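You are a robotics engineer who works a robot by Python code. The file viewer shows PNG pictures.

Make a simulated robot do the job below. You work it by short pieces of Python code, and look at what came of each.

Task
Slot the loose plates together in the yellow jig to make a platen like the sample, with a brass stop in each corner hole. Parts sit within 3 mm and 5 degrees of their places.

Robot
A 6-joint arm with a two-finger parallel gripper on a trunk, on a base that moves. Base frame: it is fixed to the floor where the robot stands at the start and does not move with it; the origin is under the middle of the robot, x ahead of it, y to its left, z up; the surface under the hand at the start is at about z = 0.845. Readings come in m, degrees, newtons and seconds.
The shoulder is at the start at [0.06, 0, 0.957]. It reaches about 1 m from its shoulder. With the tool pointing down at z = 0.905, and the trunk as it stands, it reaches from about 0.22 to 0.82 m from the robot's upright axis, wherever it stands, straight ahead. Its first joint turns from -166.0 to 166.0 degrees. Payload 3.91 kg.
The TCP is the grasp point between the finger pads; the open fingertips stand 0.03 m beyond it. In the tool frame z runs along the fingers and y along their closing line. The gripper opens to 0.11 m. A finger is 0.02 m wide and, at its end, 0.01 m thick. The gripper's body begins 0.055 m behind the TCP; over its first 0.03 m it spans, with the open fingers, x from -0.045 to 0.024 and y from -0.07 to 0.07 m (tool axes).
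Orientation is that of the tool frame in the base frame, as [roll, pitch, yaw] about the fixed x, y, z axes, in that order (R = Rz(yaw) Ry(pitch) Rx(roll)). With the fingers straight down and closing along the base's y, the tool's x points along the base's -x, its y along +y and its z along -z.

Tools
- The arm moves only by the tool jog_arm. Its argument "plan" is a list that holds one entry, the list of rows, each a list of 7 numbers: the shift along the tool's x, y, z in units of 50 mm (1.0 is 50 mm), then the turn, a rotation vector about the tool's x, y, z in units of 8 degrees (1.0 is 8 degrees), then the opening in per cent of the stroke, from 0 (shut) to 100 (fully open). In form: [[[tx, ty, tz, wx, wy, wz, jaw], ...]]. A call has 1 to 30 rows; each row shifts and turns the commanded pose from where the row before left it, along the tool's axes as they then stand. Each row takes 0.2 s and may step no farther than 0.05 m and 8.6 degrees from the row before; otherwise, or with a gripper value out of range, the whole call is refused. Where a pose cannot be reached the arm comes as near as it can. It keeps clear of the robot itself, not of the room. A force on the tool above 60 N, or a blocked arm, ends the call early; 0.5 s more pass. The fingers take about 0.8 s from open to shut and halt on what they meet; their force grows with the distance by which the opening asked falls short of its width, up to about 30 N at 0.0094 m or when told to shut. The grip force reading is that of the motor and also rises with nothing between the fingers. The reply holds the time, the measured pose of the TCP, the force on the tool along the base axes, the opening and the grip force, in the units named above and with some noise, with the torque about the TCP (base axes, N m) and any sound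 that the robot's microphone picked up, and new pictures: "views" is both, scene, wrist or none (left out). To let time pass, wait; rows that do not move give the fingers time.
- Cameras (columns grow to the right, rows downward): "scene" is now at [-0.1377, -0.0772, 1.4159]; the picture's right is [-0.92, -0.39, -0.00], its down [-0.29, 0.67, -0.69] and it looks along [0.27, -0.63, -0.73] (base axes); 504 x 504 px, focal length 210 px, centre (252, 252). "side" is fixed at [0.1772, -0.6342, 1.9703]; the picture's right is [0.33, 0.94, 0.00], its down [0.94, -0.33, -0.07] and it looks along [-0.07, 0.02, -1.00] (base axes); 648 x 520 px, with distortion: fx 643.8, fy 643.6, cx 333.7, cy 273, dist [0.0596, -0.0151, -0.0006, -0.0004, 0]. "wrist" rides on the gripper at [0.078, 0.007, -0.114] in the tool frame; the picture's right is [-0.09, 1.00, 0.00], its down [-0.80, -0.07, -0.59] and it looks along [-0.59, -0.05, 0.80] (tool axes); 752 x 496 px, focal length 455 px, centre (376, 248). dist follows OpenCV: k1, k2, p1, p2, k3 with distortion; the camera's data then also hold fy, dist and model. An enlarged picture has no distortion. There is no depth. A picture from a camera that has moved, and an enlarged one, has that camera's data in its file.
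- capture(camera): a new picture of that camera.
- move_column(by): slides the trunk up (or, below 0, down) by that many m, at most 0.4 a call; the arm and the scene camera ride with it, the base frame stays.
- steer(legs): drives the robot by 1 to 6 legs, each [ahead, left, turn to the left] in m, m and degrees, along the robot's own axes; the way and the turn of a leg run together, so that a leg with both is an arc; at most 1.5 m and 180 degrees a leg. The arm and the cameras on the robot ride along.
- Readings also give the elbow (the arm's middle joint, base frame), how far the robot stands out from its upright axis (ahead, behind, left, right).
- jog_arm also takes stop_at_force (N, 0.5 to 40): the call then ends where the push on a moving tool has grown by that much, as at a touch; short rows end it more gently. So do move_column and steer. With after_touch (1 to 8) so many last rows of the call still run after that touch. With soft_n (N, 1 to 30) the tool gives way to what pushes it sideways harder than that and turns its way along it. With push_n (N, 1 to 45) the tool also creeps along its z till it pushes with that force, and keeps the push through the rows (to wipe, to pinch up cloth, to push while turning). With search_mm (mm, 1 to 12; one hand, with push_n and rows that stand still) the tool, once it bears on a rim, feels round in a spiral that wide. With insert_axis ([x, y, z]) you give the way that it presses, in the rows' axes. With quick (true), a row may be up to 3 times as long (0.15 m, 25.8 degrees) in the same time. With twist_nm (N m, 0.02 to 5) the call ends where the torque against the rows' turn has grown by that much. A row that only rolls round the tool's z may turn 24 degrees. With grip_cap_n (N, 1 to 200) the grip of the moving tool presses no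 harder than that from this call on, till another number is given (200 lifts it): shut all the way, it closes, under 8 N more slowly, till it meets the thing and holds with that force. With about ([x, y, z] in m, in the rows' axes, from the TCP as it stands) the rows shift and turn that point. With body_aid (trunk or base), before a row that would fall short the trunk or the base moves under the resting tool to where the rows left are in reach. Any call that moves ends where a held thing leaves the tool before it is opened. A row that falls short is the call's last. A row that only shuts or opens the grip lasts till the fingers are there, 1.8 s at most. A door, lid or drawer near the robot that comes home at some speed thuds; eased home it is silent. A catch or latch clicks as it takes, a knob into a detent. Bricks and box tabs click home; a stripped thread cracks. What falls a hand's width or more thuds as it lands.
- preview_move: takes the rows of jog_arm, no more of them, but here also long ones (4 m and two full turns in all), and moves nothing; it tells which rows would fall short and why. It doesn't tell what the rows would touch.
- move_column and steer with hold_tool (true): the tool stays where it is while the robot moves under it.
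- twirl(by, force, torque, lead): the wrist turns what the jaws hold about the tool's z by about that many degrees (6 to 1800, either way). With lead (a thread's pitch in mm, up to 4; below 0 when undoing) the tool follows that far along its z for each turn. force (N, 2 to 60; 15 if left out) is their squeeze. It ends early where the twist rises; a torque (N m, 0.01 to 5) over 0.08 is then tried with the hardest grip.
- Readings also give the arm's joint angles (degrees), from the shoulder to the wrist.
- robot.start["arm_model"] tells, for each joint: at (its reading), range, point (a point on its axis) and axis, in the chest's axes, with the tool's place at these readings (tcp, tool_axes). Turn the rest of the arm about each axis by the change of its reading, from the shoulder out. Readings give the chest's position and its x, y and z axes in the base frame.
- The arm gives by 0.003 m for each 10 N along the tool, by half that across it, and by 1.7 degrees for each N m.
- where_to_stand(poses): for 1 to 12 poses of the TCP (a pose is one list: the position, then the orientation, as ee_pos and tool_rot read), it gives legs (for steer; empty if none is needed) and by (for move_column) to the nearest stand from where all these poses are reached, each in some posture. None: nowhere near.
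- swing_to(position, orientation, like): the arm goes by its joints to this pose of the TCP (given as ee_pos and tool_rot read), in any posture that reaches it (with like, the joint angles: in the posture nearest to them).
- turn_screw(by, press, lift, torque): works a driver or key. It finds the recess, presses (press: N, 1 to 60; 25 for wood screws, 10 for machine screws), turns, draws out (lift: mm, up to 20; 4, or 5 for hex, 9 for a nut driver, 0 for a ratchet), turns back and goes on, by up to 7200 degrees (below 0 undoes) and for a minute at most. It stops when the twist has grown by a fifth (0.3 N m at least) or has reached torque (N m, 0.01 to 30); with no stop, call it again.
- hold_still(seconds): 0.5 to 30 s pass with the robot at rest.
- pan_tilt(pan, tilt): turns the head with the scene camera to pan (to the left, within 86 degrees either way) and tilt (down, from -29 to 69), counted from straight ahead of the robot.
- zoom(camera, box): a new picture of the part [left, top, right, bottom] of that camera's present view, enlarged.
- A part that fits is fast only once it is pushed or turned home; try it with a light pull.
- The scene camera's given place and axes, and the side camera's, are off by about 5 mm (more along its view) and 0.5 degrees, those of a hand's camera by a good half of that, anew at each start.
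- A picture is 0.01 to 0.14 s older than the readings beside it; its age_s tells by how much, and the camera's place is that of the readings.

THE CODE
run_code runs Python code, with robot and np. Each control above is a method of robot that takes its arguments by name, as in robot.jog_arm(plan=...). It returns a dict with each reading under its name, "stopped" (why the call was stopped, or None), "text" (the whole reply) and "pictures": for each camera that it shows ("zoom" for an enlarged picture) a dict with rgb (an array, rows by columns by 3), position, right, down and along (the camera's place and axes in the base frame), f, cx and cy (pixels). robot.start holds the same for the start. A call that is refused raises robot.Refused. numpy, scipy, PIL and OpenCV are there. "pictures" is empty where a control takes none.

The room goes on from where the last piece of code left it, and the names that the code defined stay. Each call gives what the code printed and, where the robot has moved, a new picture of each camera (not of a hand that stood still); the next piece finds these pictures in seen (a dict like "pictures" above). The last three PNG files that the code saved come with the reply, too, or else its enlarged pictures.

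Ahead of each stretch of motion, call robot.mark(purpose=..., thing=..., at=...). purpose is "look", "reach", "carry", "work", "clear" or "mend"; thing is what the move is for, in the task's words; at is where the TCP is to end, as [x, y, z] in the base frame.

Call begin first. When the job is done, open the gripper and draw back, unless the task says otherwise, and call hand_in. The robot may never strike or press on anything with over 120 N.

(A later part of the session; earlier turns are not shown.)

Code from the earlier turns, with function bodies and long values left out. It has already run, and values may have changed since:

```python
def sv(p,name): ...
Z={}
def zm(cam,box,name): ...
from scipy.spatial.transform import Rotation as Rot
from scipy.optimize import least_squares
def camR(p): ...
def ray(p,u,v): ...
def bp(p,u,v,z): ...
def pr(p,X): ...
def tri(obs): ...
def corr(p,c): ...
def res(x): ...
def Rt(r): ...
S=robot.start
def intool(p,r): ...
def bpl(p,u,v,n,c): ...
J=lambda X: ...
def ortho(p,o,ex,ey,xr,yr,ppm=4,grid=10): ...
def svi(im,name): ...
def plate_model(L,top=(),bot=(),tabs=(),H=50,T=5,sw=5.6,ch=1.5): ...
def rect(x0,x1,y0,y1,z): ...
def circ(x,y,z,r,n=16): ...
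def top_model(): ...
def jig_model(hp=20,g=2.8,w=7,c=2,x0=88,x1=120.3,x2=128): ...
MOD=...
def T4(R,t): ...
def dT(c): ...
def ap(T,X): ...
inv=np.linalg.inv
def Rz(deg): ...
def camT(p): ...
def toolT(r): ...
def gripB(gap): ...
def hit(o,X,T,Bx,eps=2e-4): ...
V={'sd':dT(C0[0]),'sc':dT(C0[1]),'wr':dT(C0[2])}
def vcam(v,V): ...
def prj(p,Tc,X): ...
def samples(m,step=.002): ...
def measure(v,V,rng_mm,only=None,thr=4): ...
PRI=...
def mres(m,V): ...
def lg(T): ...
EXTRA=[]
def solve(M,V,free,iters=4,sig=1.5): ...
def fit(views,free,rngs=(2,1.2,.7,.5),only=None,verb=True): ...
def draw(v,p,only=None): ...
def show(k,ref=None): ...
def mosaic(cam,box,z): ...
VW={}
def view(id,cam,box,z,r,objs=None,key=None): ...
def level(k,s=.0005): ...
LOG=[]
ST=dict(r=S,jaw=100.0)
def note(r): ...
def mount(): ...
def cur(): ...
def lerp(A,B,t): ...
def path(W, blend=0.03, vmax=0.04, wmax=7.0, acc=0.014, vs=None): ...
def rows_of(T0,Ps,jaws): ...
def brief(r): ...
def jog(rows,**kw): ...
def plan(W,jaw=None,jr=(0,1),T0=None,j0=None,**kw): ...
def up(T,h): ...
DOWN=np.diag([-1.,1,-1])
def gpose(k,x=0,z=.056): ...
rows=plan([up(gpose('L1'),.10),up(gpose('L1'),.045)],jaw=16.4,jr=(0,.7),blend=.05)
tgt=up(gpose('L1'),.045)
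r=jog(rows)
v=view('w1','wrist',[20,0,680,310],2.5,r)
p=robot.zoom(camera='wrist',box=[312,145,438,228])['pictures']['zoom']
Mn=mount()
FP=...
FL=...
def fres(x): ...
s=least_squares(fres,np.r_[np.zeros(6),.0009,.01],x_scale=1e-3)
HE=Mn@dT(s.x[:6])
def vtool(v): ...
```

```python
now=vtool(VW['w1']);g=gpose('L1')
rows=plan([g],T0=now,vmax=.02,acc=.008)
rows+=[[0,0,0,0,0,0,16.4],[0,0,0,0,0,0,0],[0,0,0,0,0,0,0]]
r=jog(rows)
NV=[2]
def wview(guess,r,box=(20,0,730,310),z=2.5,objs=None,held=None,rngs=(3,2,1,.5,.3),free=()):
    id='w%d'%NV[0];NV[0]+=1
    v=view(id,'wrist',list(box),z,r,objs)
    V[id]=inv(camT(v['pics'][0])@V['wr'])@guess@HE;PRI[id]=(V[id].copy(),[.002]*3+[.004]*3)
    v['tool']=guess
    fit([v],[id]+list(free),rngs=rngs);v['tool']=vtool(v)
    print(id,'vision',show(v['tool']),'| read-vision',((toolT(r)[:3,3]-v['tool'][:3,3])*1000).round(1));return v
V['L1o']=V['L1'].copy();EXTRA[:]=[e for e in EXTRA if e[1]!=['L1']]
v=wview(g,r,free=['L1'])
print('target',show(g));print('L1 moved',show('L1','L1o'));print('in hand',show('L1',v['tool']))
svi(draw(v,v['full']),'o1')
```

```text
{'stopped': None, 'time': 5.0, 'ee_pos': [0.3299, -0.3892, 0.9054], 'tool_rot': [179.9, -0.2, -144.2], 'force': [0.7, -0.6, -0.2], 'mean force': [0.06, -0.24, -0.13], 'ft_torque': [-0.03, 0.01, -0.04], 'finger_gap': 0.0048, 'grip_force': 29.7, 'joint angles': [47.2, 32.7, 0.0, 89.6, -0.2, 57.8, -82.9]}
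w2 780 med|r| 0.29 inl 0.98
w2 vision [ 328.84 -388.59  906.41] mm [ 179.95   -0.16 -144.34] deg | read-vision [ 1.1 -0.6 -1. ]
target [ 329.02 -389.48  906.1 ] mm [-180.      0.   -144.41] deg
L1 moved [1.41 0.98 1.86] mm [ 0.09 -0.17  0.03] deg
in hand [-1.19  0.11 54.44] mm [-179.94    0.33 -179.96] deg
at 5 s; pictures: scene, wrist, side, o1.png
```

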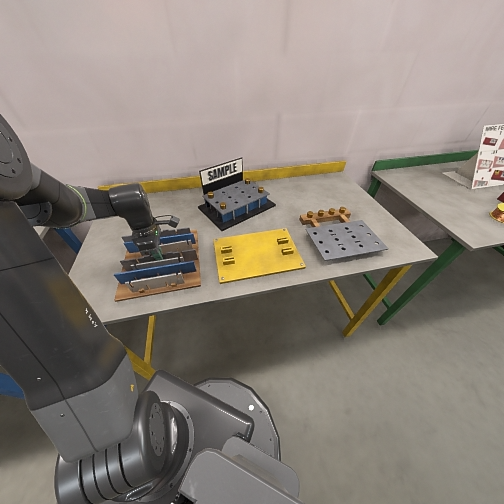

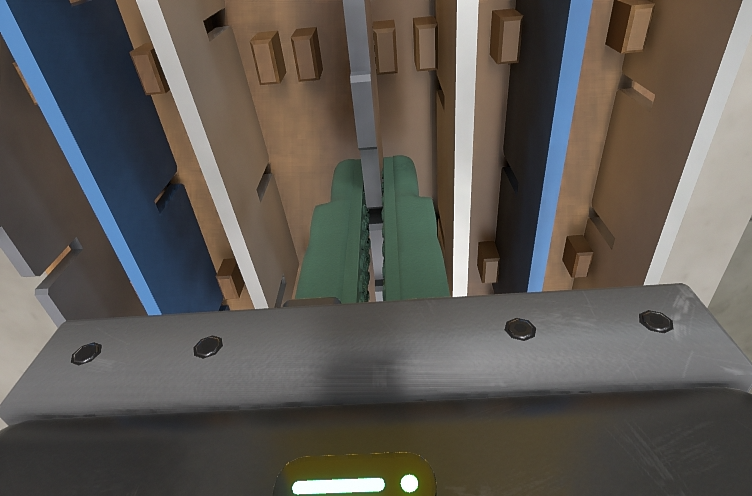

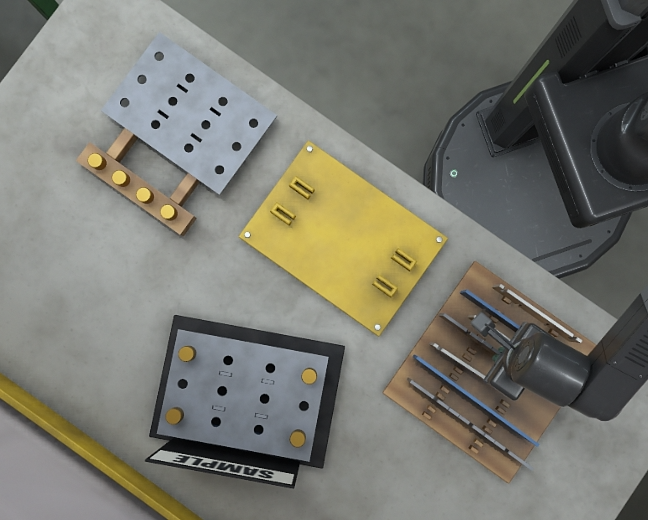

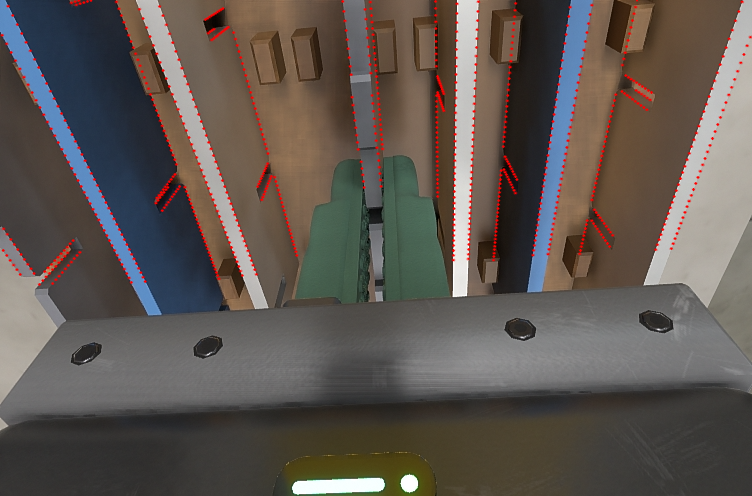

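```python
now=v['tool'];V['L1']=V['L1o']@dT([0,.001,0,0,0,0]);inh=inv(now)@V['L1']
def place(x,y,z,yaw=0): return V['J']@T4(Rz(yaw),np.array([x,y,z])*1e-3)
goal=place(0,-28,0)@inv(inh)
hov=up(goal,.027)
robot.mark(purpose='carry',thing='first tabbed long plate',at=goal[:3,3].tolist())
rows=plan([up(now,.095),up(goal,.09),hov],T0=now,blend=[.035,.045],acc=.01,vs=[.025,.04,.02])
rows+=[[0]*7]*2
r=jog(rows)
def xview(cam,r,box,z,tool,objs=None):
    id=cam[:2]+'%d'%NV[0];NV[0]+=1;v=view(id,cam,list(box),z,r,objs);v['tool']=tool
    if cam=='scene':
        V[id]=inv(camT(v['pics'][0])@V['sc'])@ST.get('scT',vcam(VW['c0'],V));PRI[id]=(V[id].copy(),[.001]*3+[.002]*3)
    return v
def wv(guess,r,box=(20,0,730,310),z=2.5,objs=None):
    id='w%d'%NV[0];NV[0]+=1;v=view(id,'wrist',list(box),z,r,objs)
    V[id]=inv(camT(v['pics'][0])@V['wr'])@guess@HE;PRI[id]=(V[id].copy(),[.001]*3+[.003]*3);v['tool']=guess;return v
V['L1']=hov@inh
vd=xview('side',r,[255,150,435,320],4,hov);vc=xview('scene',r,[212,205,305,285],5.4,hov)
M,sd_=fit([vd,vc],['L1',vc['id']],rngs=(3,2,1,.6))
print(show('L1','J'),sd_['L1'],show(vc['id']))
svi(draw(vc,vc['pics'][0]),'o1');svi(draw(vd,vd['pics'][0]),'o2')
```

```text
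{'stopped': None, 'time': 8.9, 'ee_pos': [0.0663, -0.5933, 0.9345], 'tool_rot': [179.9, -0.1, -144.2], 'force': [0.2, 0.0, -4.3], 'mean force': [-0.17, -0.24, -4.39], 'ft_torque': [0.02, -0.04, 0.01], 'finger_gap': 0.0048, 'grip_force': 29.9, 'joint angles': [82.9, 43.7, 0.0, 64.8, -0.2, 71.4, -118.6]}
si3 217 med|r| 0.27 inl 0.78
sc4 1104 med|r| 0.13 inl 0.98
[ -0.69 -27.52  24.31] mm [ 0.49  0.65 -0.68] deg [0.0001 0.0003 0.0003 0.0037 0.0025 0.0025] [-1.01  0.84  0.35] mm [0.07 0.06 0.01] deg
at 9 s; pictures: scene, wrist, side, o1.png, o2.png
```

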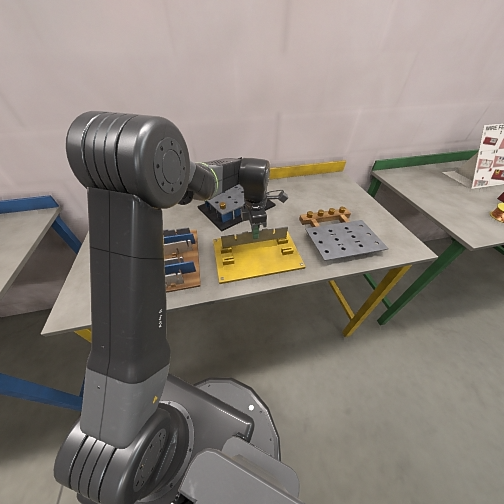

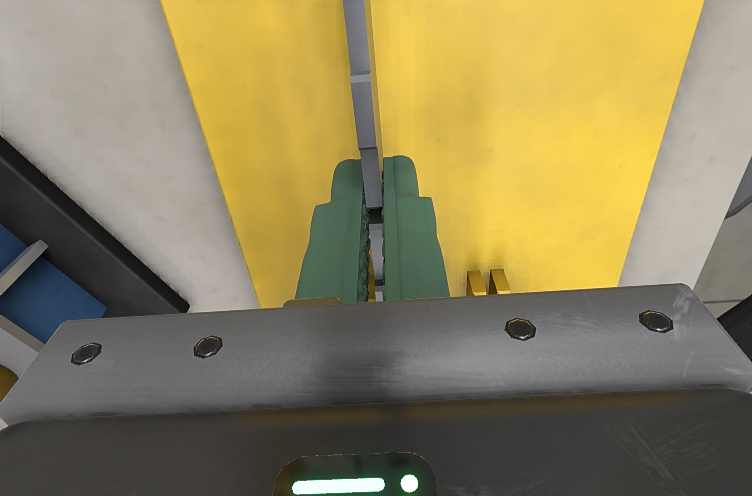

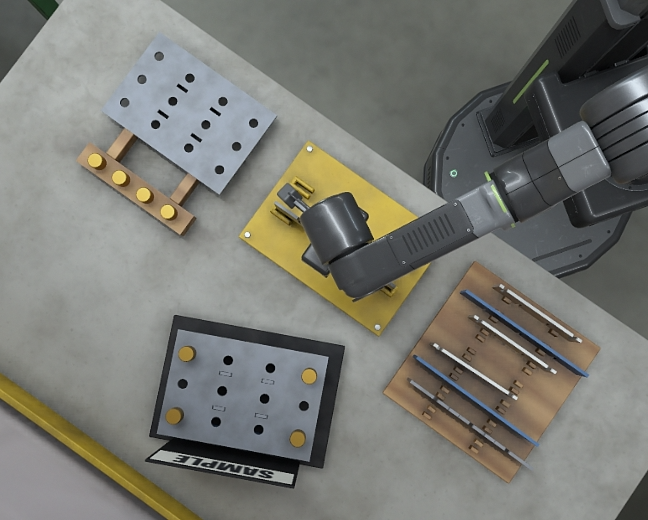

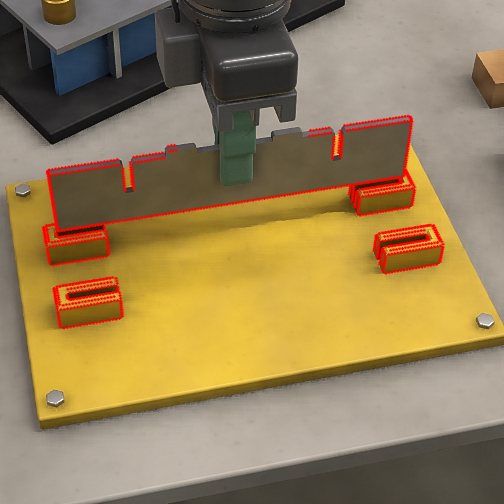

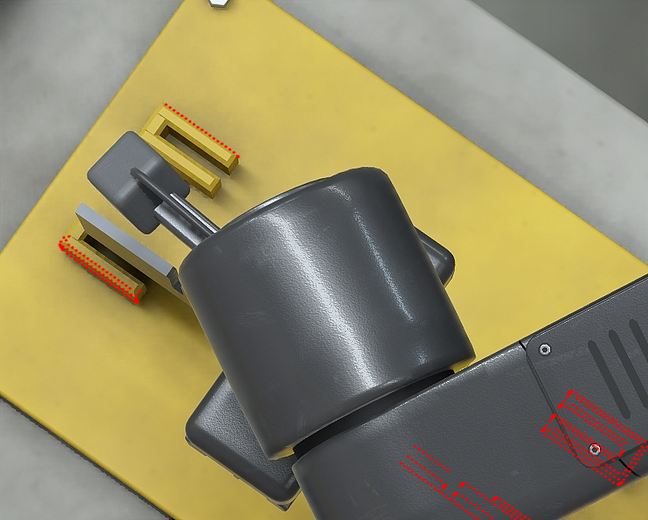

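```python
def addE(m,E):
    m['E']=np.vstack([m['E'],np.array(E)*1e-3]);m.pop('S',None)
addE(MOD['L'],[((s+g*4.3,-2.5,50),(s+g*4.3,2.5,50)) for s in(-70,0,70) for g in(-1,1)]+[((t+g*8.5,-2.5,55),(t+g*8.5,2.5,55)) for t in(-35,35) for g in(-1,1)])
addE(MOD['X'],[((s+g*4.3,-2.5,50),(s+g*4.3,2.5,50)) for s in(-68,68) for g in(-1,1)])
def gripB(gap):
    g=gap/2; b=[(-.023,.023,-.058,.058,-.08,-.055),(-.046,.032,-.062,.062,-.115,-.075),(-.046,.046,-.046,.046,-.255,-.115),(.04,.105,-.011,.025,-.145,-.119)]
    for s in(-1,1):
        b.append((-.0108,.0108,*sorted((s*(g+.0004),s*(g+.011))),0,.031)); b.append((-.0108,.0108,*sorted((s*(g+.0004),s*(g+.016))),-.055,.004)); b.append((-.014,.014,*sorted((s*(g),s*(g+.02))),-.055,-.038))
    return np.array(b)
MOD['arm']=dict(E=np.zeros((0,2,3)),B=np.array([[-.07,.47,-.052,.052,-.06,.06]]))
MOD['uarm']=dict(E=np.zeros((0,2,3)),B=np.array([[-.07,.50,-.085,.085,-.07,.07]]))
def frame_to(a,b):
    x=(b-a)/np.linalg.norm(b-a);y=np.cross([0,0,1],x);y/=np.linalg.norm(y);return T4(np.c_[x,y,np.cross(x,y)],a)
def addarm(v,r):
    el=np.array(r['elbow']);w=ap(v['tool'],np.array([[0,0,-.205]]))[0];a=np.radians(r['robot x, y, heading'][2]-r['joint angles'][0]);n=np.array([-np.sin(a),np.cos(a),0])
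    w=w+n*((el-w)@n);V['arm'+v['id']]=frame_to(el,w);v['objs']['arm'+v['id']]='arm'
addarm(vd,r)
sd0=VW['d0'];pj=dict(Z['sd_jig']);Tc=vcam(sd0,V)
def withcam(p,Tc):
    q=dict(p);q['position']=Tc[:3,3];q['right'],q['down'],q['along']=Tc[:3,:3].T;return q
pj=withcam(pj,Tc)
for u,v_ in[(235,25),(572,261),(408,498),(67,258)]: print((ap(inv(V['J']),bp(pj,u+.5,v_+.5,V['J'][2,3])[None])*1000).round(1))
addE(MOD['J'],rect(-145,145,-104.8,104.8,-.4)[::2]+rect(-149.8,149.8,-100,100,-.4)[1::2])
vw=wv(hov,r)
def heldc(vw,k,inh,s=(.002,.0002,.002,.002,.01,.002)):
    return ((lambda V:lg(inv(inh)@HE@inv(vcam(vw,V))@V[k])/np.array(s)),[vw['id'],k])
def readc(vw,r):
    R=Rt(r);return ((lambda V:Rot.from_matrix(R.T@(vcam(vw,V)@inv(HE))[:3,:3]).as_rotvec()/.003),[vw['id']])
INH=T4(DOWN,[0,0,.0563])
n0=len(EXTRA);EXTRA+=[heldc(vw,'L1',INH),readc(vw,r)]
V['L1']=hov@inh
M,sd_=fit([vd,vc,vw],['L1',vc['id'],vw['id']],rngs=(3,2,1,.6,.5));del EXTRA[n0:]
print(show('L1','J'),sd_['L1'],show(vc['id']));print('tool',show(vtool(vw),'J'),'hov',show(hov,'J'));print('inh',show('L1',vtool(vw)))
svi(draw(vc,vc['pics'][0]),'o1');svi(draw(vd,vd['pics'][0]),'o2');svi(draw(vw,vw['full']),'o3')
```

```text
[[-148.7  104.    -0. ]]
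[[149.1 104.1   0. ]]
[[ 150.5 -103.     0. ]]
[[-148.  -104.5   -0. ]]
si3 384 med|r| 0.21 inl 0.99
sc4 1526 med|r| 0.19 inl 0.97
w5 303 med|r| 0.12 inl 0.96
[ -0.06 -25.52  26.58] mm [0.23 0.02 0.04] deg [0.0001 0.0001 0.0001 0.0011 0.0014 0.0009] [-1.35  0.04 -0.43] mm [ 0.02  0.09 -0.  ] deg
tool [ -0.17 -25.62  83.66] mm [ 179.9    -0.14 -179.9 ] deg hov [  0.38 -28.16  83.3 ] mm [ 179.97   -0.16 -179.93] deg
inh [-0.25  0.01 57.07] mm [-179.87    0.12 -179.94] deg
at 9 s; pictures: o1.png, o2.png, o3.png
```

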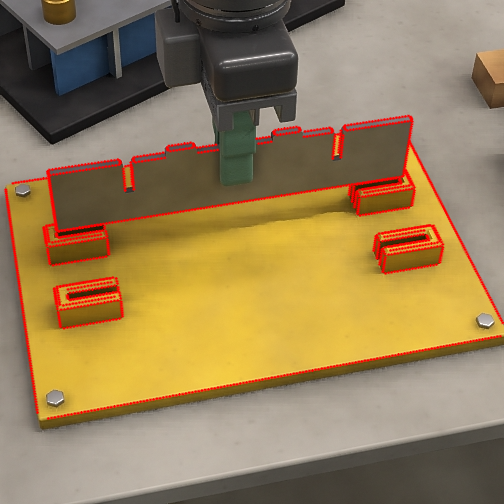

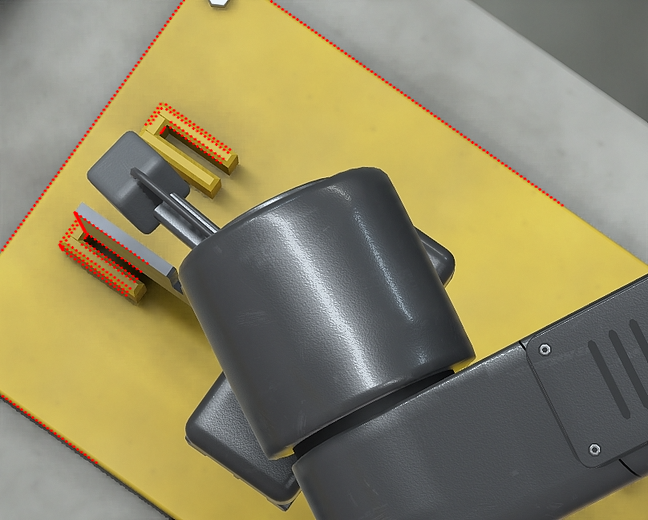

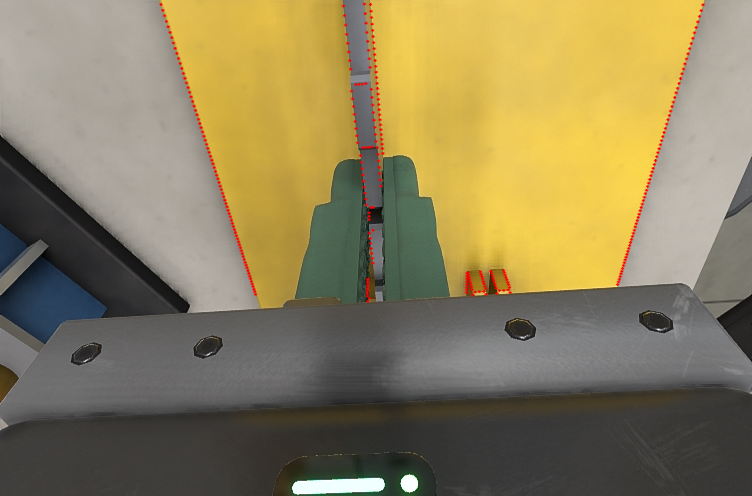

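```python
def still(n=2,j=None): return [[0,0,0,0,0,0,ST['jaw'] if j is None else j]]*n
now=vtool(vw);inh=inv(now)@V['L1'];goal=place(0,-28,0)@inv(inh)
rows=plan([up(goal,.023),goal],T0=now,blend=.002,vmax=.005,acc=.005)+still(3)
r=jog(rows,stop_at_force=12)
def look(k,guess,r,inh,dbox=(255,150,435,320),cbox=(212,205,305,285),rngs=(3,2,1,.6,.5),also=(),hs=(.002,.0002,.002,.002,.01,.002),pics=True):
    V[k]=guess@inh
    vd=xview('side',r,dbox,4,guess);addarm(vd,r);vc=xview('scene',r,cbox,5.4,guess);vw=wv(guess,r)
    n0=len(EXTRA);EXTRA.extend([heldc(vw,k,inh,hs),readc(vw,r)])
    try: M,sd_=fit([vd,vc,vw],[k,vc['id'],vw['id']]+list(also),rngs=rngs)
    finally: del EXTRA[n0:]
    vw['tool']=vtool(vw)
    print(k,show(k,'J'));print('tool',show(vw['tool'],'J'),'\nmeant',show(guess,'J'),'\nread',show(toolT(r),'J'));print('inh',show(k,vw['tool']))
    for a in also: print(a,show(a,'J'))
    if pics: svi(np.hstack([draw(vc,vc['pics'][0])[:496],draw(vw,vw['full'])]),'o1')
    ST['scT']=vcam(vc,V);ST['last']=(vd,vc,vw)
    return vw['tool'],inv(vw['tool'])@V[k]
OFF=np.array([-.0009,.0011,.0007])
def fromread(r,R=None):
    T=toolT(r);T[:3,3]=(T[:3,3]+cur()[:3,3])/2+OFF
    if R is not None: T[:3,:3]=R[:3,:3]
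    return T
now,inh=look('L1',fromread(r,goal),r,inh)
```

```text
{'stopped': None, 'time': 10.8, 'ee_pos': [0.0695, -0.5944, 0.9066], 'tool_rot': [-179.9, 0.0, -144.5], 'force': [-1.6, 2.5, -2.1], 'mean force': [-1.51, 1.74, -3.06], 'ft_torque': [0.0, 0.22, -0.01], 'finger_gap': 0.0048, 'grip_force': 30.2, 'joint angles': [82.8, 45.6, 0.0, 66.0, 0.0, 68.2, -118.5]}
si6 414 med|r| 0.23 inl 0.98
sc7 1512 med|r| 0.22 inl 0.98
w8 235 med|r| 0.14 inl 0.92
L1 [  0.33 -28.5    0.09] mm [ 0.03  0.1  -0.06] deg
tool [  0.34 -28.39  57.02] mm [-179.84   -0.    179.96] deg 
meant [  1.25 -28.29  55.69] mm [-179.87   -0.12 -179.94] deg 
read [  1.87 -29.82  54.35] mm [-179.9     0.    179.92] deg
inh [ 0.01  0.04 56.93] mm [-179.81   -0.1  -179.98] deg
at 11 s; pictures: scene, wrist, side, o1.png
```

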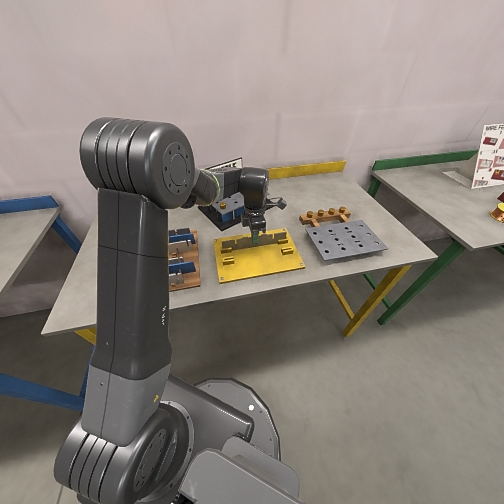

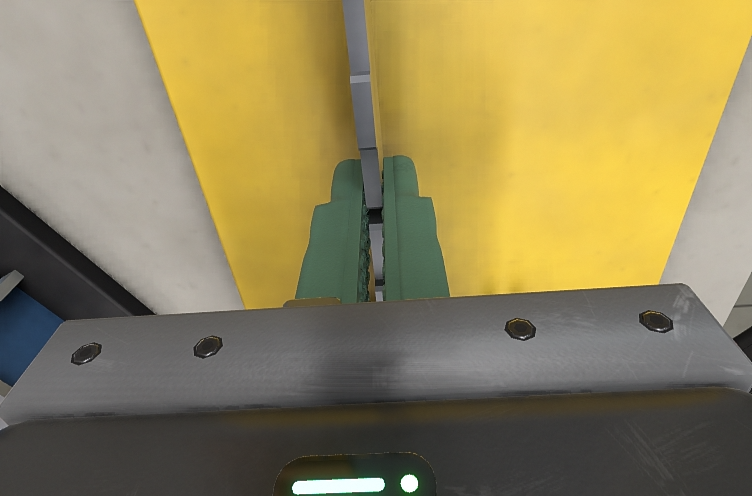

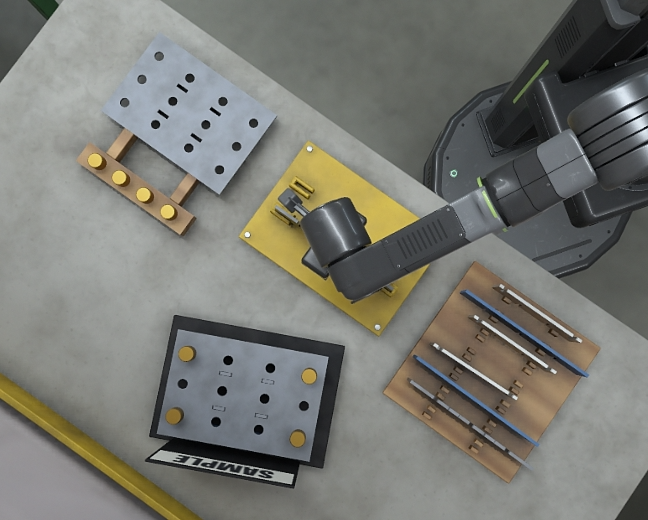

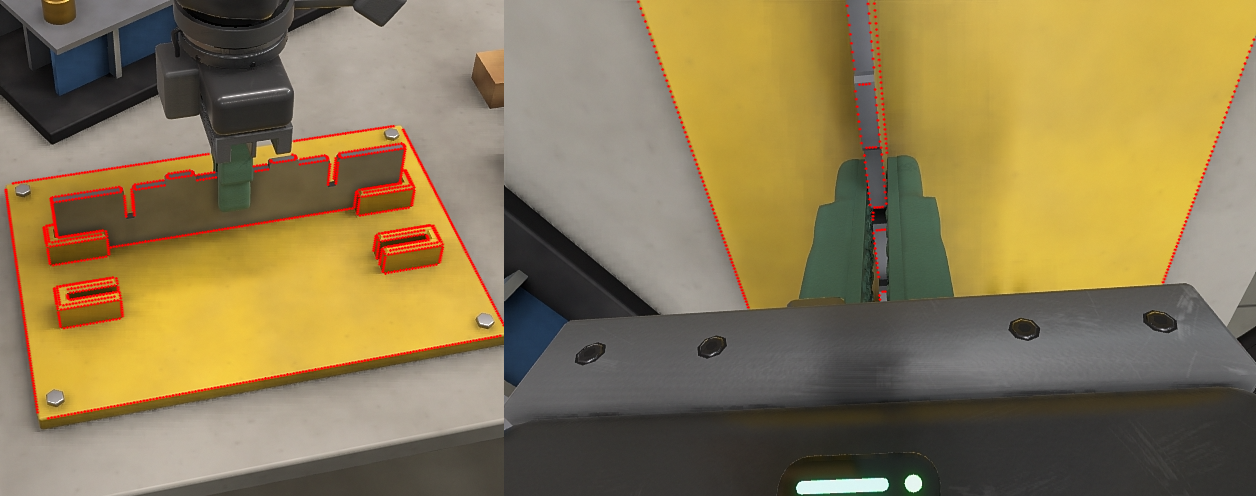

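```python
def release(now,thing,h=.045,jaw=20):
    robot.mark(purpose='clear',thing=thing,at=up(now,h)[:3,3].tolist())
    r=jog(still(1,jaw)+plan([up(now,h)],T0=now,j0=jaw,vmax=.03));return up(now,h),r
def reach(now,k,thing,x=0,jaw=20,h=.045,z=.056,lift=.03):
    g=gpose(k,x,z);robot.mark(purpose='reach',thing=thing,at=g[:3,3].tolist())
    a=up(lerp(now,up(g,h),.15),lift);b=up(lerp(now,up(g,h),.88),lift)
    r=jog(plan([a,b,up(g,h)],T0=now,jaw=jaw,blend=.05,acc=.012))
    vw=wv(fromread(r),r);n0=len(EXTRA);EXTRA.append(readc(vw,r))
    try: fit([vw],[vw['id']],rngs=(3,2,1,.5,.3))
    finally: del EXTRA[n0:]
    vw['tool']=vtool(vw);print('tool rel',k,show(vw['tool'],k),'read-vis',((toolT(r)[:3,3]-vw['tool'][:3,3])*1000).round(1));return vw['tool'],r
now,r=release(now,'first tabbed long plate')
V['L1']=place(.3,-28.3,0)
now,r=reach(now,'L2','second tabbed long plate')
```

```text
{'stopped': None, 'time': 13.1, 'ee_pos': [0.0704, -0.5957, 0.9525], 'tool_rot': [180.0, 0.1, -144.5], 'force': [-0.2, 0.2, -0.4], 'ft_torque': [0.03, -0.03, -0.04], 'finger_gap': 0.0219, 'grip_force': 0.0, 'joint angles': [82.8, 43.1, 0.0, 62.8, 0.0, 74.0, -118.4]}
{'stopped': None, 'time': 17.1, 'ee_pos': [0.4151, -0.477, 0.9473], 'tool_rot': [179.9, 0.1, -145.0], 'force': [-0.4, 0.5, -0.2], 'ft_torque': [-0.02, 0.02, -0.04], 'finger_gap': 0.0219, 'grip_force': 0.1, 'joint angles': [46.9, 43.3, 0.0, 63.2, 0.0, 73.5, -82.0]}
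w9 699 med|r| 0.33 inl 0.97
tool rel L2 [ 0.92  0.37 98.95] mm [179.92   0.03 179.7 ] deg read-vis [ 0.6 -0.4 -1.6]
at 17 s; pictures: scene, wrist, side, 120_zoom.png, 121_zoom.png, 122_zoom.png
```

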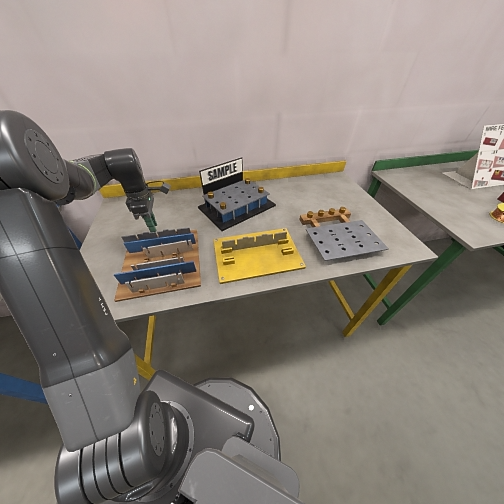

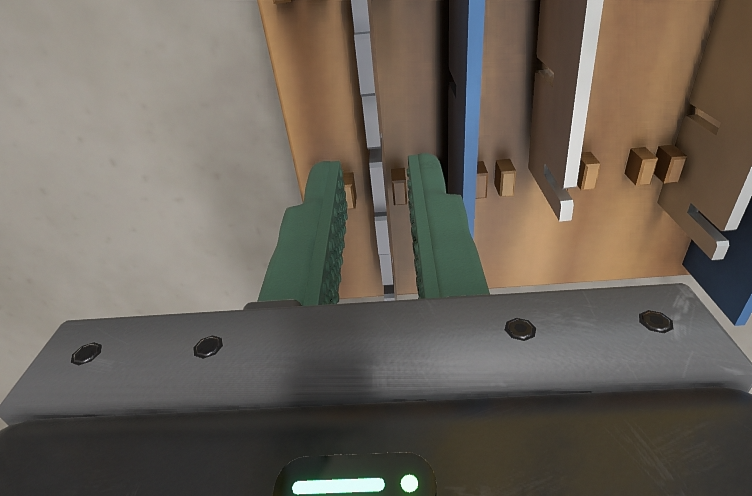

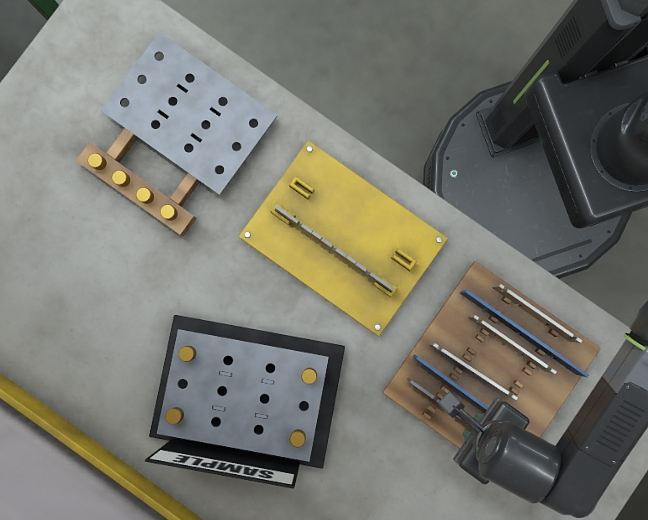

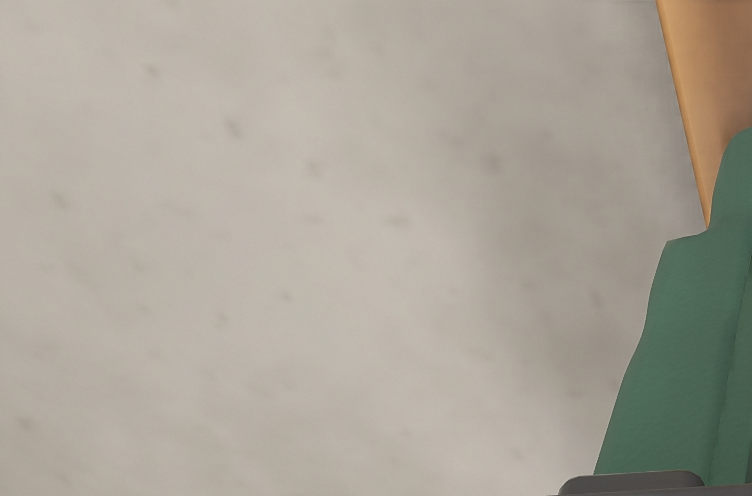

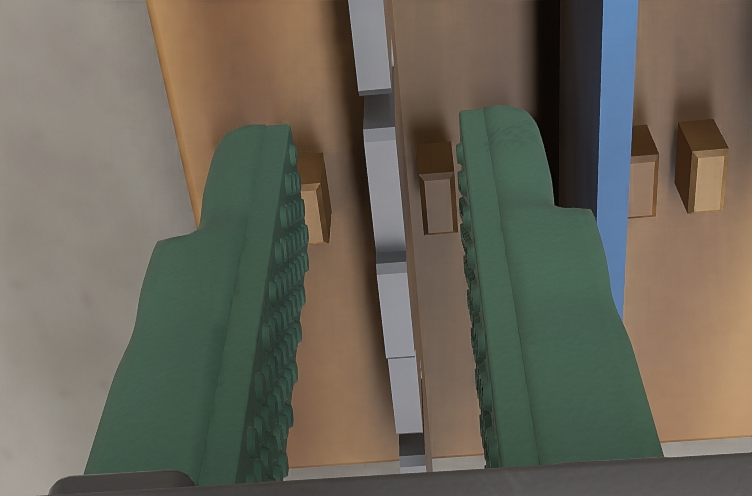

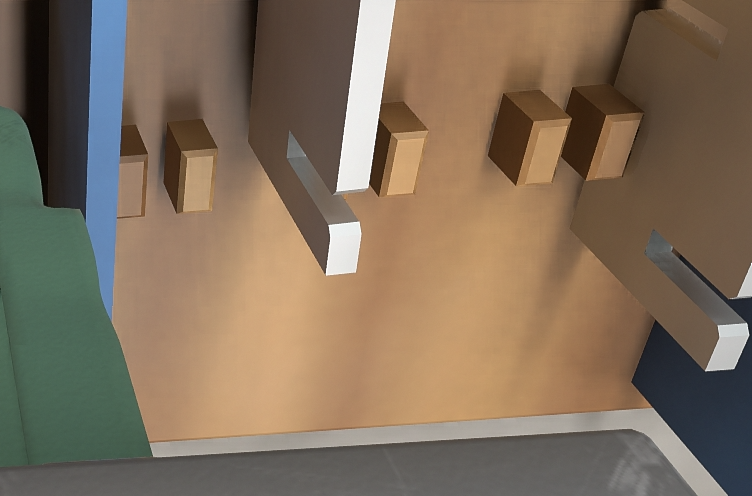

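```python
def grasp(now,k,x=0,z=.056):
    g=gpose(k,x,z)
    r=jog(plan([g],T0=now,vmax=.02,acc=.008)+still(1)+still(2,0))
    assert .003<r['finger_gap']<.0065 and r['stopped'] is None
    return g,r
def carry(now,k,dest,inh,thing,hh,lift=.095,over=.09):
    goal=dest@inv(inh);hov=up(goal,hh)
    robot.mark(purpose='carry',thing=thing,at=goal[:3,3].tolist())
    r=jog(plan([up(now,lift),up(goal,over),hov],T0=now,blend=[.035,.045],acc=.01,vs=[.025,.04,.02])+still(2))
    return hov,r
now,r=grasp(now,'L2')
inh=T4(DOWN,[0,0,.0565])
hov,r=carry(now,'L2',place(0,28,0),inh,'second tabbed long plate',.028)
now,inh=look('L2',fromread(r),r,inh)
```

```text
{'stopped': None, 'time': 19.4, 'ee_pos': [0.4161, -0.4795, 0.9048], 'tool_rot': [179.8, 0.0, -144.4], 'force': [0.7, 0.0, 0.5], 'mean force': [0.41, -0.29, 0.01], 'ft_torque': [-0.01, -0.05, -0.05], 'finger_gap': 0.0048, 'grip_force': 30.2, 'joint angles': [47.1, 46.2, 0.0, 65.5, 0.0, 68.5, -82.6]}
{'stopped': None, 'time': 23.9, 'ee_pos': [0.0364, -0.5512, 0.9375], 'tool_rot': [179.8, 0.0, -144.4], 'force': [0.9, -0.2, -4.4], 'mean force': [0.0, 0.2, -4.7], 'ft_torque': [-0.02, 0.01, -0.02], 'finger_gap': 0.0048, 'grip_force': 29.7, 'joint angles': [85.6, 38.8, 0.0, 72.9, -0.2, 68.4, -121.1]}
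si10 659 med|r| 0.16 inl 0.94
sc11 1589 med|r| 0.22 inl 0.95
w12 463 med|r| 0.29 inl 0.94
L2 [-0.8  25.7  30.62] mm [ 0.07 -0.16  0.  ] deg
tool [-0.95 25.69 86.67] mm [-179.96    0.02  179.95] deg 
meant [-0.43 25.24 85.72] mm [ 179.8     0.   -179.98] deg 
read [ 0.08 24.58 85.25] mm [ 179.8     0.   -179.98] deg
inh [-0.12  0.04 56.04] mm [-179.9     0.14  179.94] deg
at 24 s; pictures: scene, wrist, side, o1.png
```

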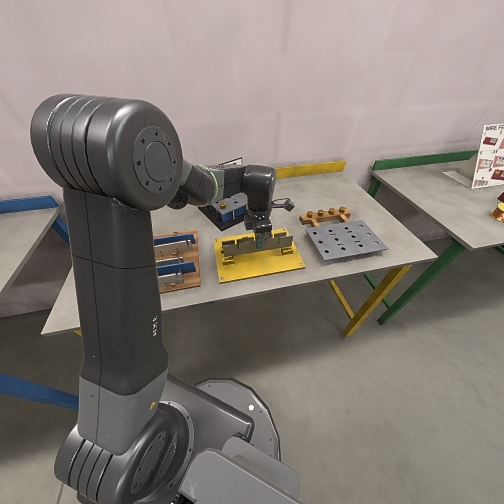

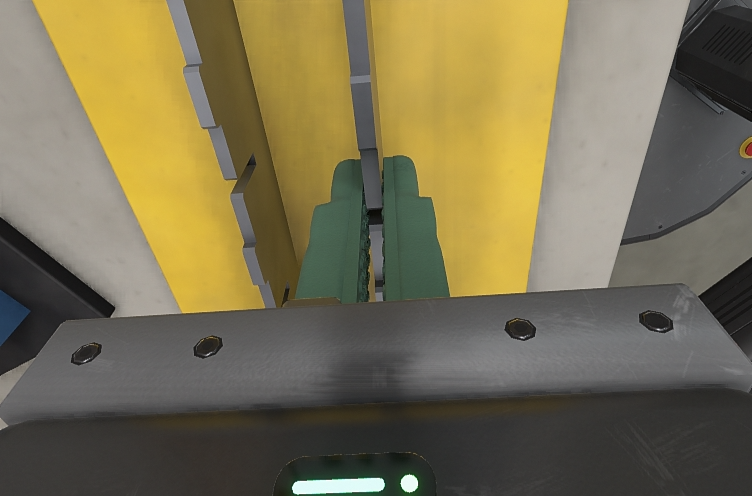

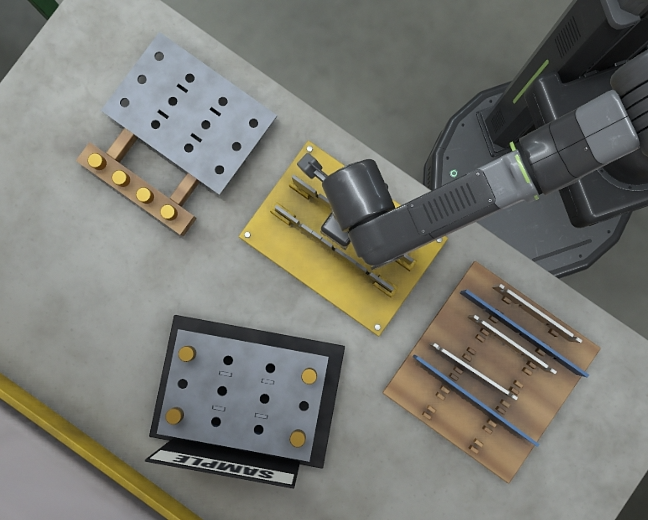

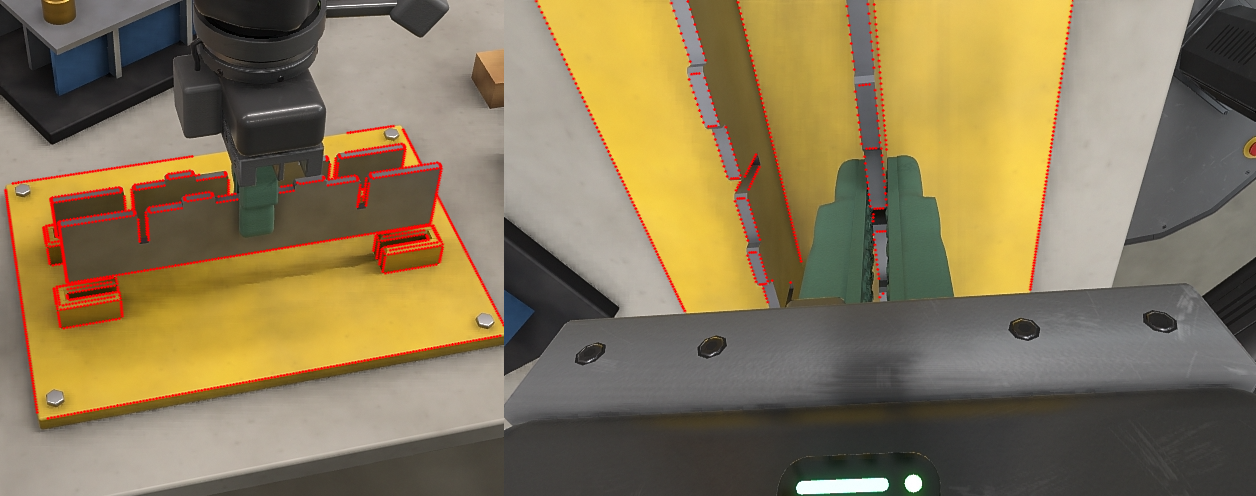

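```python
def seat(now,inh,dest,hc,f=12,extra=.0003):
    goal=dest@inv(inh)
    r=jog(plan([up(goal,hc),up(goal,-extra)],T0=now,blend=.002,vmax=.005,acc=.005)+still(3),stop_at_force=f);return goal,r
goal,r=seat(now,inh,place(0.1,28,0),.024)
now,inh=look('L2',fromread(r,goal),r,inh,also=['L1'])
```

```text
{'stopped': None, 'time': 26.1, 'ee_pos': [0.0363, -0.5498, 0.9073], 'tool_rot': [180.0, -0.1, -144.2], 'force': [0.0, 1.6, -0.1], 'mean force': [-0.57, 0.94, -2.6], 'ft_torque': [-0.03, 0.12, -0.05], 'finger_gap': 0.0048, 'grip_force': 29.9, 'joint angles': [85.7, 40.7, 0.0, 75.3, -0.1, 64.0, -121.4]}
si13 728 med|r| 0.13 inl 0.96
sc14 1524 med|r| 0.20 inl 0.98
w15 403 med|r| 0.11 inl 0.97
L2 [-0.26 27.74  0.47] mm [ 0.05 -0.05  0.06] deg
tool [-0.2  27.75 56.54] mm [-179.89   -0.03 -179.9 ] deg 
meant [ 0.57 27.28 55.45] mm [-179.9    -0.14  179.94] deg 
read [ 0.82 25.77 55.05] mm [-180.     -0.1  -179.78] deg
inh [ 0.03  0.09 56.06] mm [-179.84    0.07 -179.96] deg
L1 [  0.37 -28.38   0.38] mm [ 0.    0.05 -0.  ] deg
at 26 s; pictures: scene, wrist, side, o1.png
```

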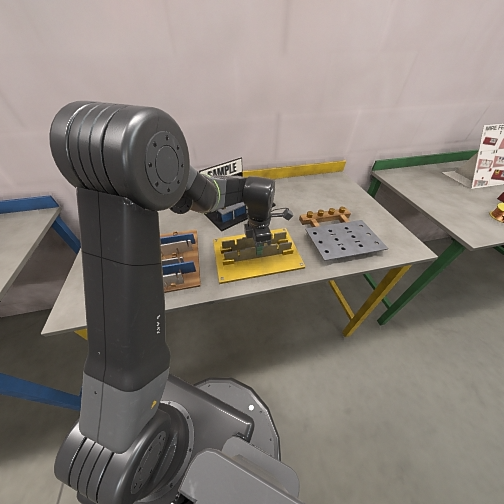

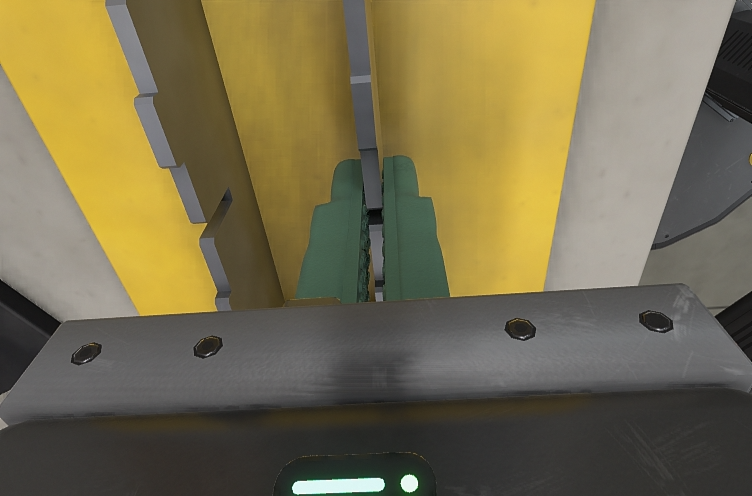

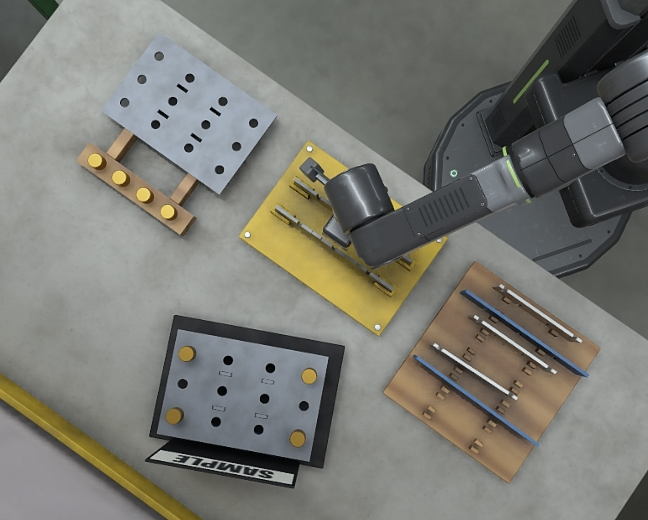

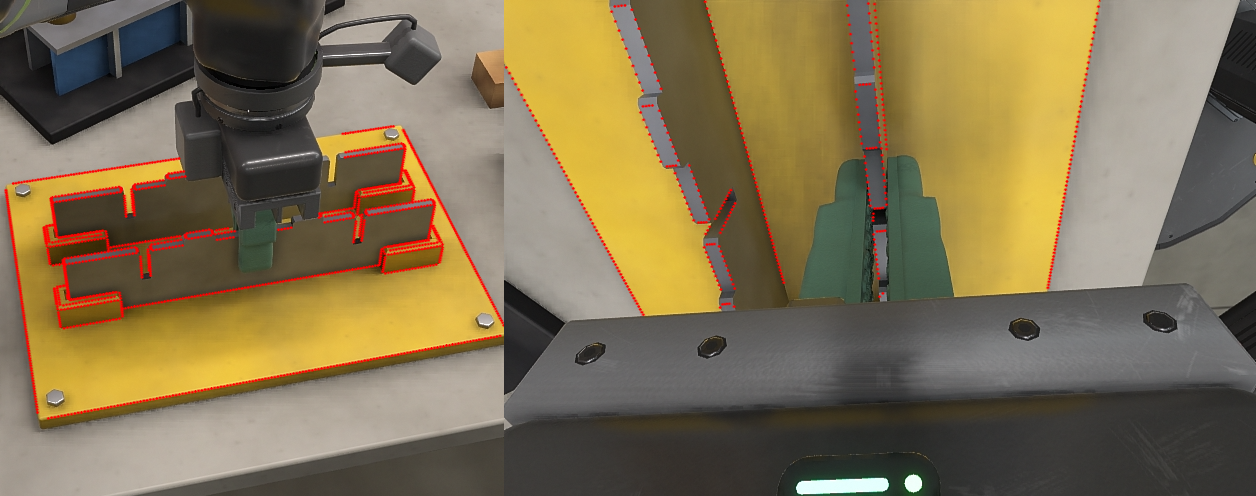

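```python
now,r=release(now,'second tabbed long plate',jaw=16.4)
now,r=reach(now,'X2','first cross plate',jaw=16.4)
svi(draw(VW['w%d'%(NV[0]-1)],VW['w%d'%(NV[0]-1)]['full']),'o1')
```

```text
{'stopped': None, 'time': 28.3, 'ee_pos': [0.0367, -0.5477, 0.9526], 'tool_rot': [-179.9, -0.1, -144.2], 'force': [0.7, -1.0, 0.4], 'ft_torque': [0.0, 0.02, 0.02], 'finger_gap': 0.0178, 'grip_force': 0.1, 'joint angles': [85.6, 37.5, 0.0, 72.5, 0.0, 69.9, -121.5]}
{'stopped': None, 'time': 31.6, 'ee_pos': [0.3161, -0.3646, 0.948], 'tool_rot': [180.0, -0.1, -144.2], 'force': [-1.0, -0.3, 0.1], 'ft_torque': [-0.02, 0.02, 0.04], 'finger_gap': 0.0178, 'grip_force': 0.0, 'joint angles': [46.6, 26.0, 0.0, 91.7, 0.0, 62.3, -82.4]}
w16 1054 med|r| 0.19 inl 0.95
tool rel X2 [ 0.25  1.23 98.8 ] mm [-179.94   -0.02  179.92] deg read-vis [ 1.8 -0.1 -1. ]
at 32 s; pictures: scene, wrist, side, o1.png
```

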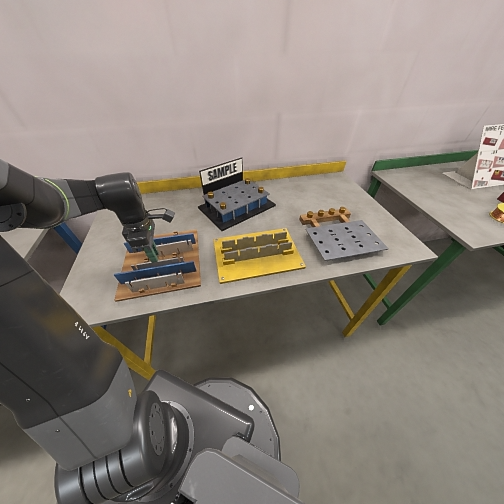

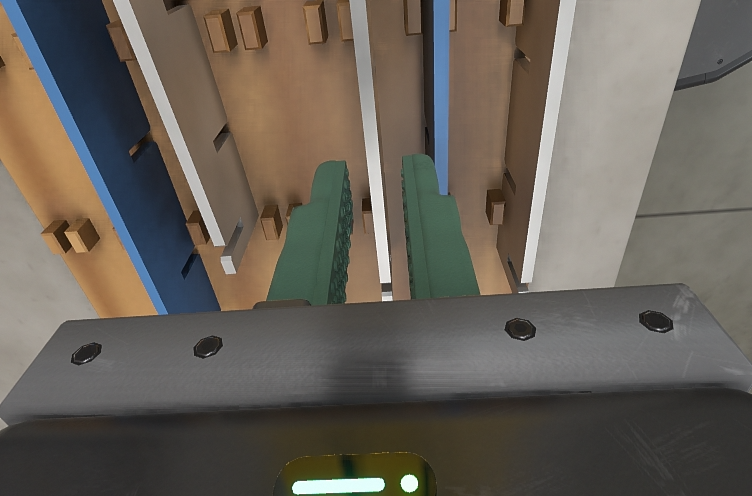

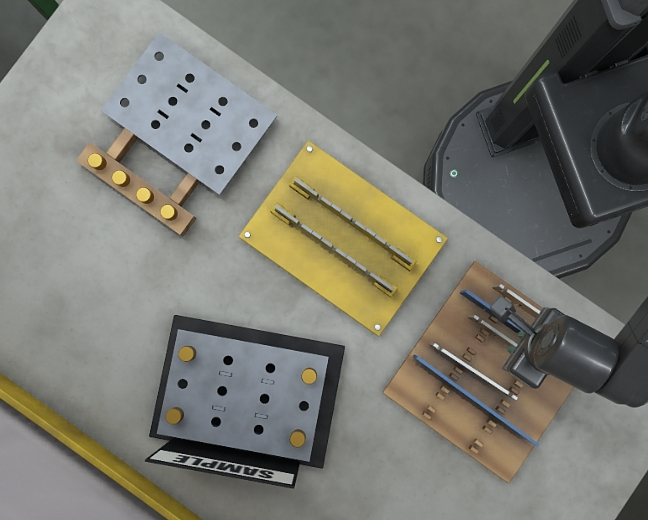

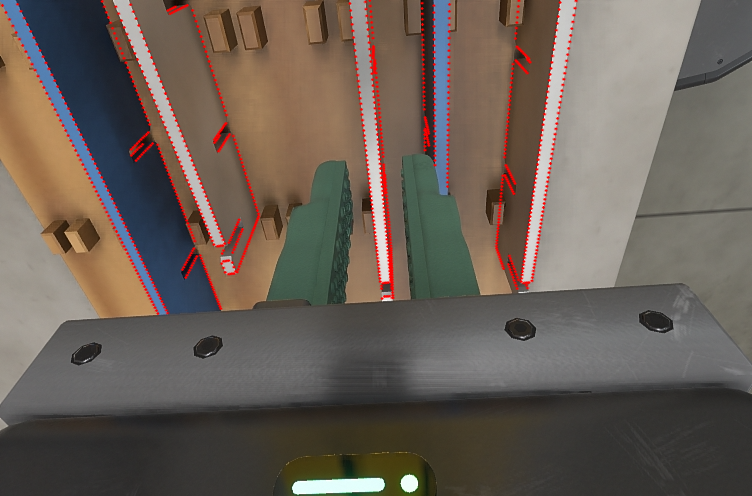

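```python
now,r=grasp(now,'X2')
inh=T4(DOWN,[0,0,.0562])
hov,r=carry(now,'X2',place(-70,-.3,0,-90),inh,'first cross plate',.061,lift=.10,over=.10)
now,inh=look('X2',fromread(r),r,inh,also=['L1','L2'])
```

```text
{'stopped': None, 'time': 34.0, 'ee_pos': [0.3156, -0.3676, 0.9052], 'tool_rot': [179.9, 0.0, -143.7], 'force': [-0.9, 0.3, 0.1], 'mean force': [-0.16, 0.05, 0.23], 'ft_torque': [0.01, 0.07, -0.02], 'finger_gap': 0.0047, 'grip_force': 30.3, 'joint angles': [46.7, 29.9, 0.0, 94.1, 0.0, 56.1, -83.1]}
{'stopped': None, 'time': 39.1, 'ee_pos': [-0.0031, -0.6163, 0.9686], 'tool_rot': [-179.8, 0.0, 125.9], 'force': [0.7, 0.0, -2.7], 'mean force': [-0.24, 0.1, -2.95], 'ft_torque': [-0.01, -0.01, -0.03], 'finger_gap': 0.0047, 'grip_force': 30.1, 'joint angles': [89.7, 45.1, 0.0, 56.3, -0.2, 78.4, -35.5]}
si17 510 med|r| 0.18 inl 0.95
sc18 1970 med|r| 0.18 inl 0.96
w19 1286 med|r| 0.23 inl 0.91
X2 [-70.22  -4.52  61.76] mm [ -0.1   -0.01 -89.81] deg
tool [-70.08  -3.5  118.03] mm [-179.79    0.08   90.18] deg 
meant [-70.95  -3.69 117.26] mm [-179.8     0.     90.32] deg 
read [-69.92  -5.39 116.35] mm [-179.8     0.     90.32] deg
inh [-0.94  0.06 56.28] mm [-179.89   -0.07  179.99] deg
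L1 [  0.39 -28.44   0.33] mm [-0.14 -0.01 -0.05] deg
L2 [ 0.05 27.57  0.27] mm [-0.09  0.03 -0.04] deg
at 39 s; pictures: scene, wrist, side, o1.png
```

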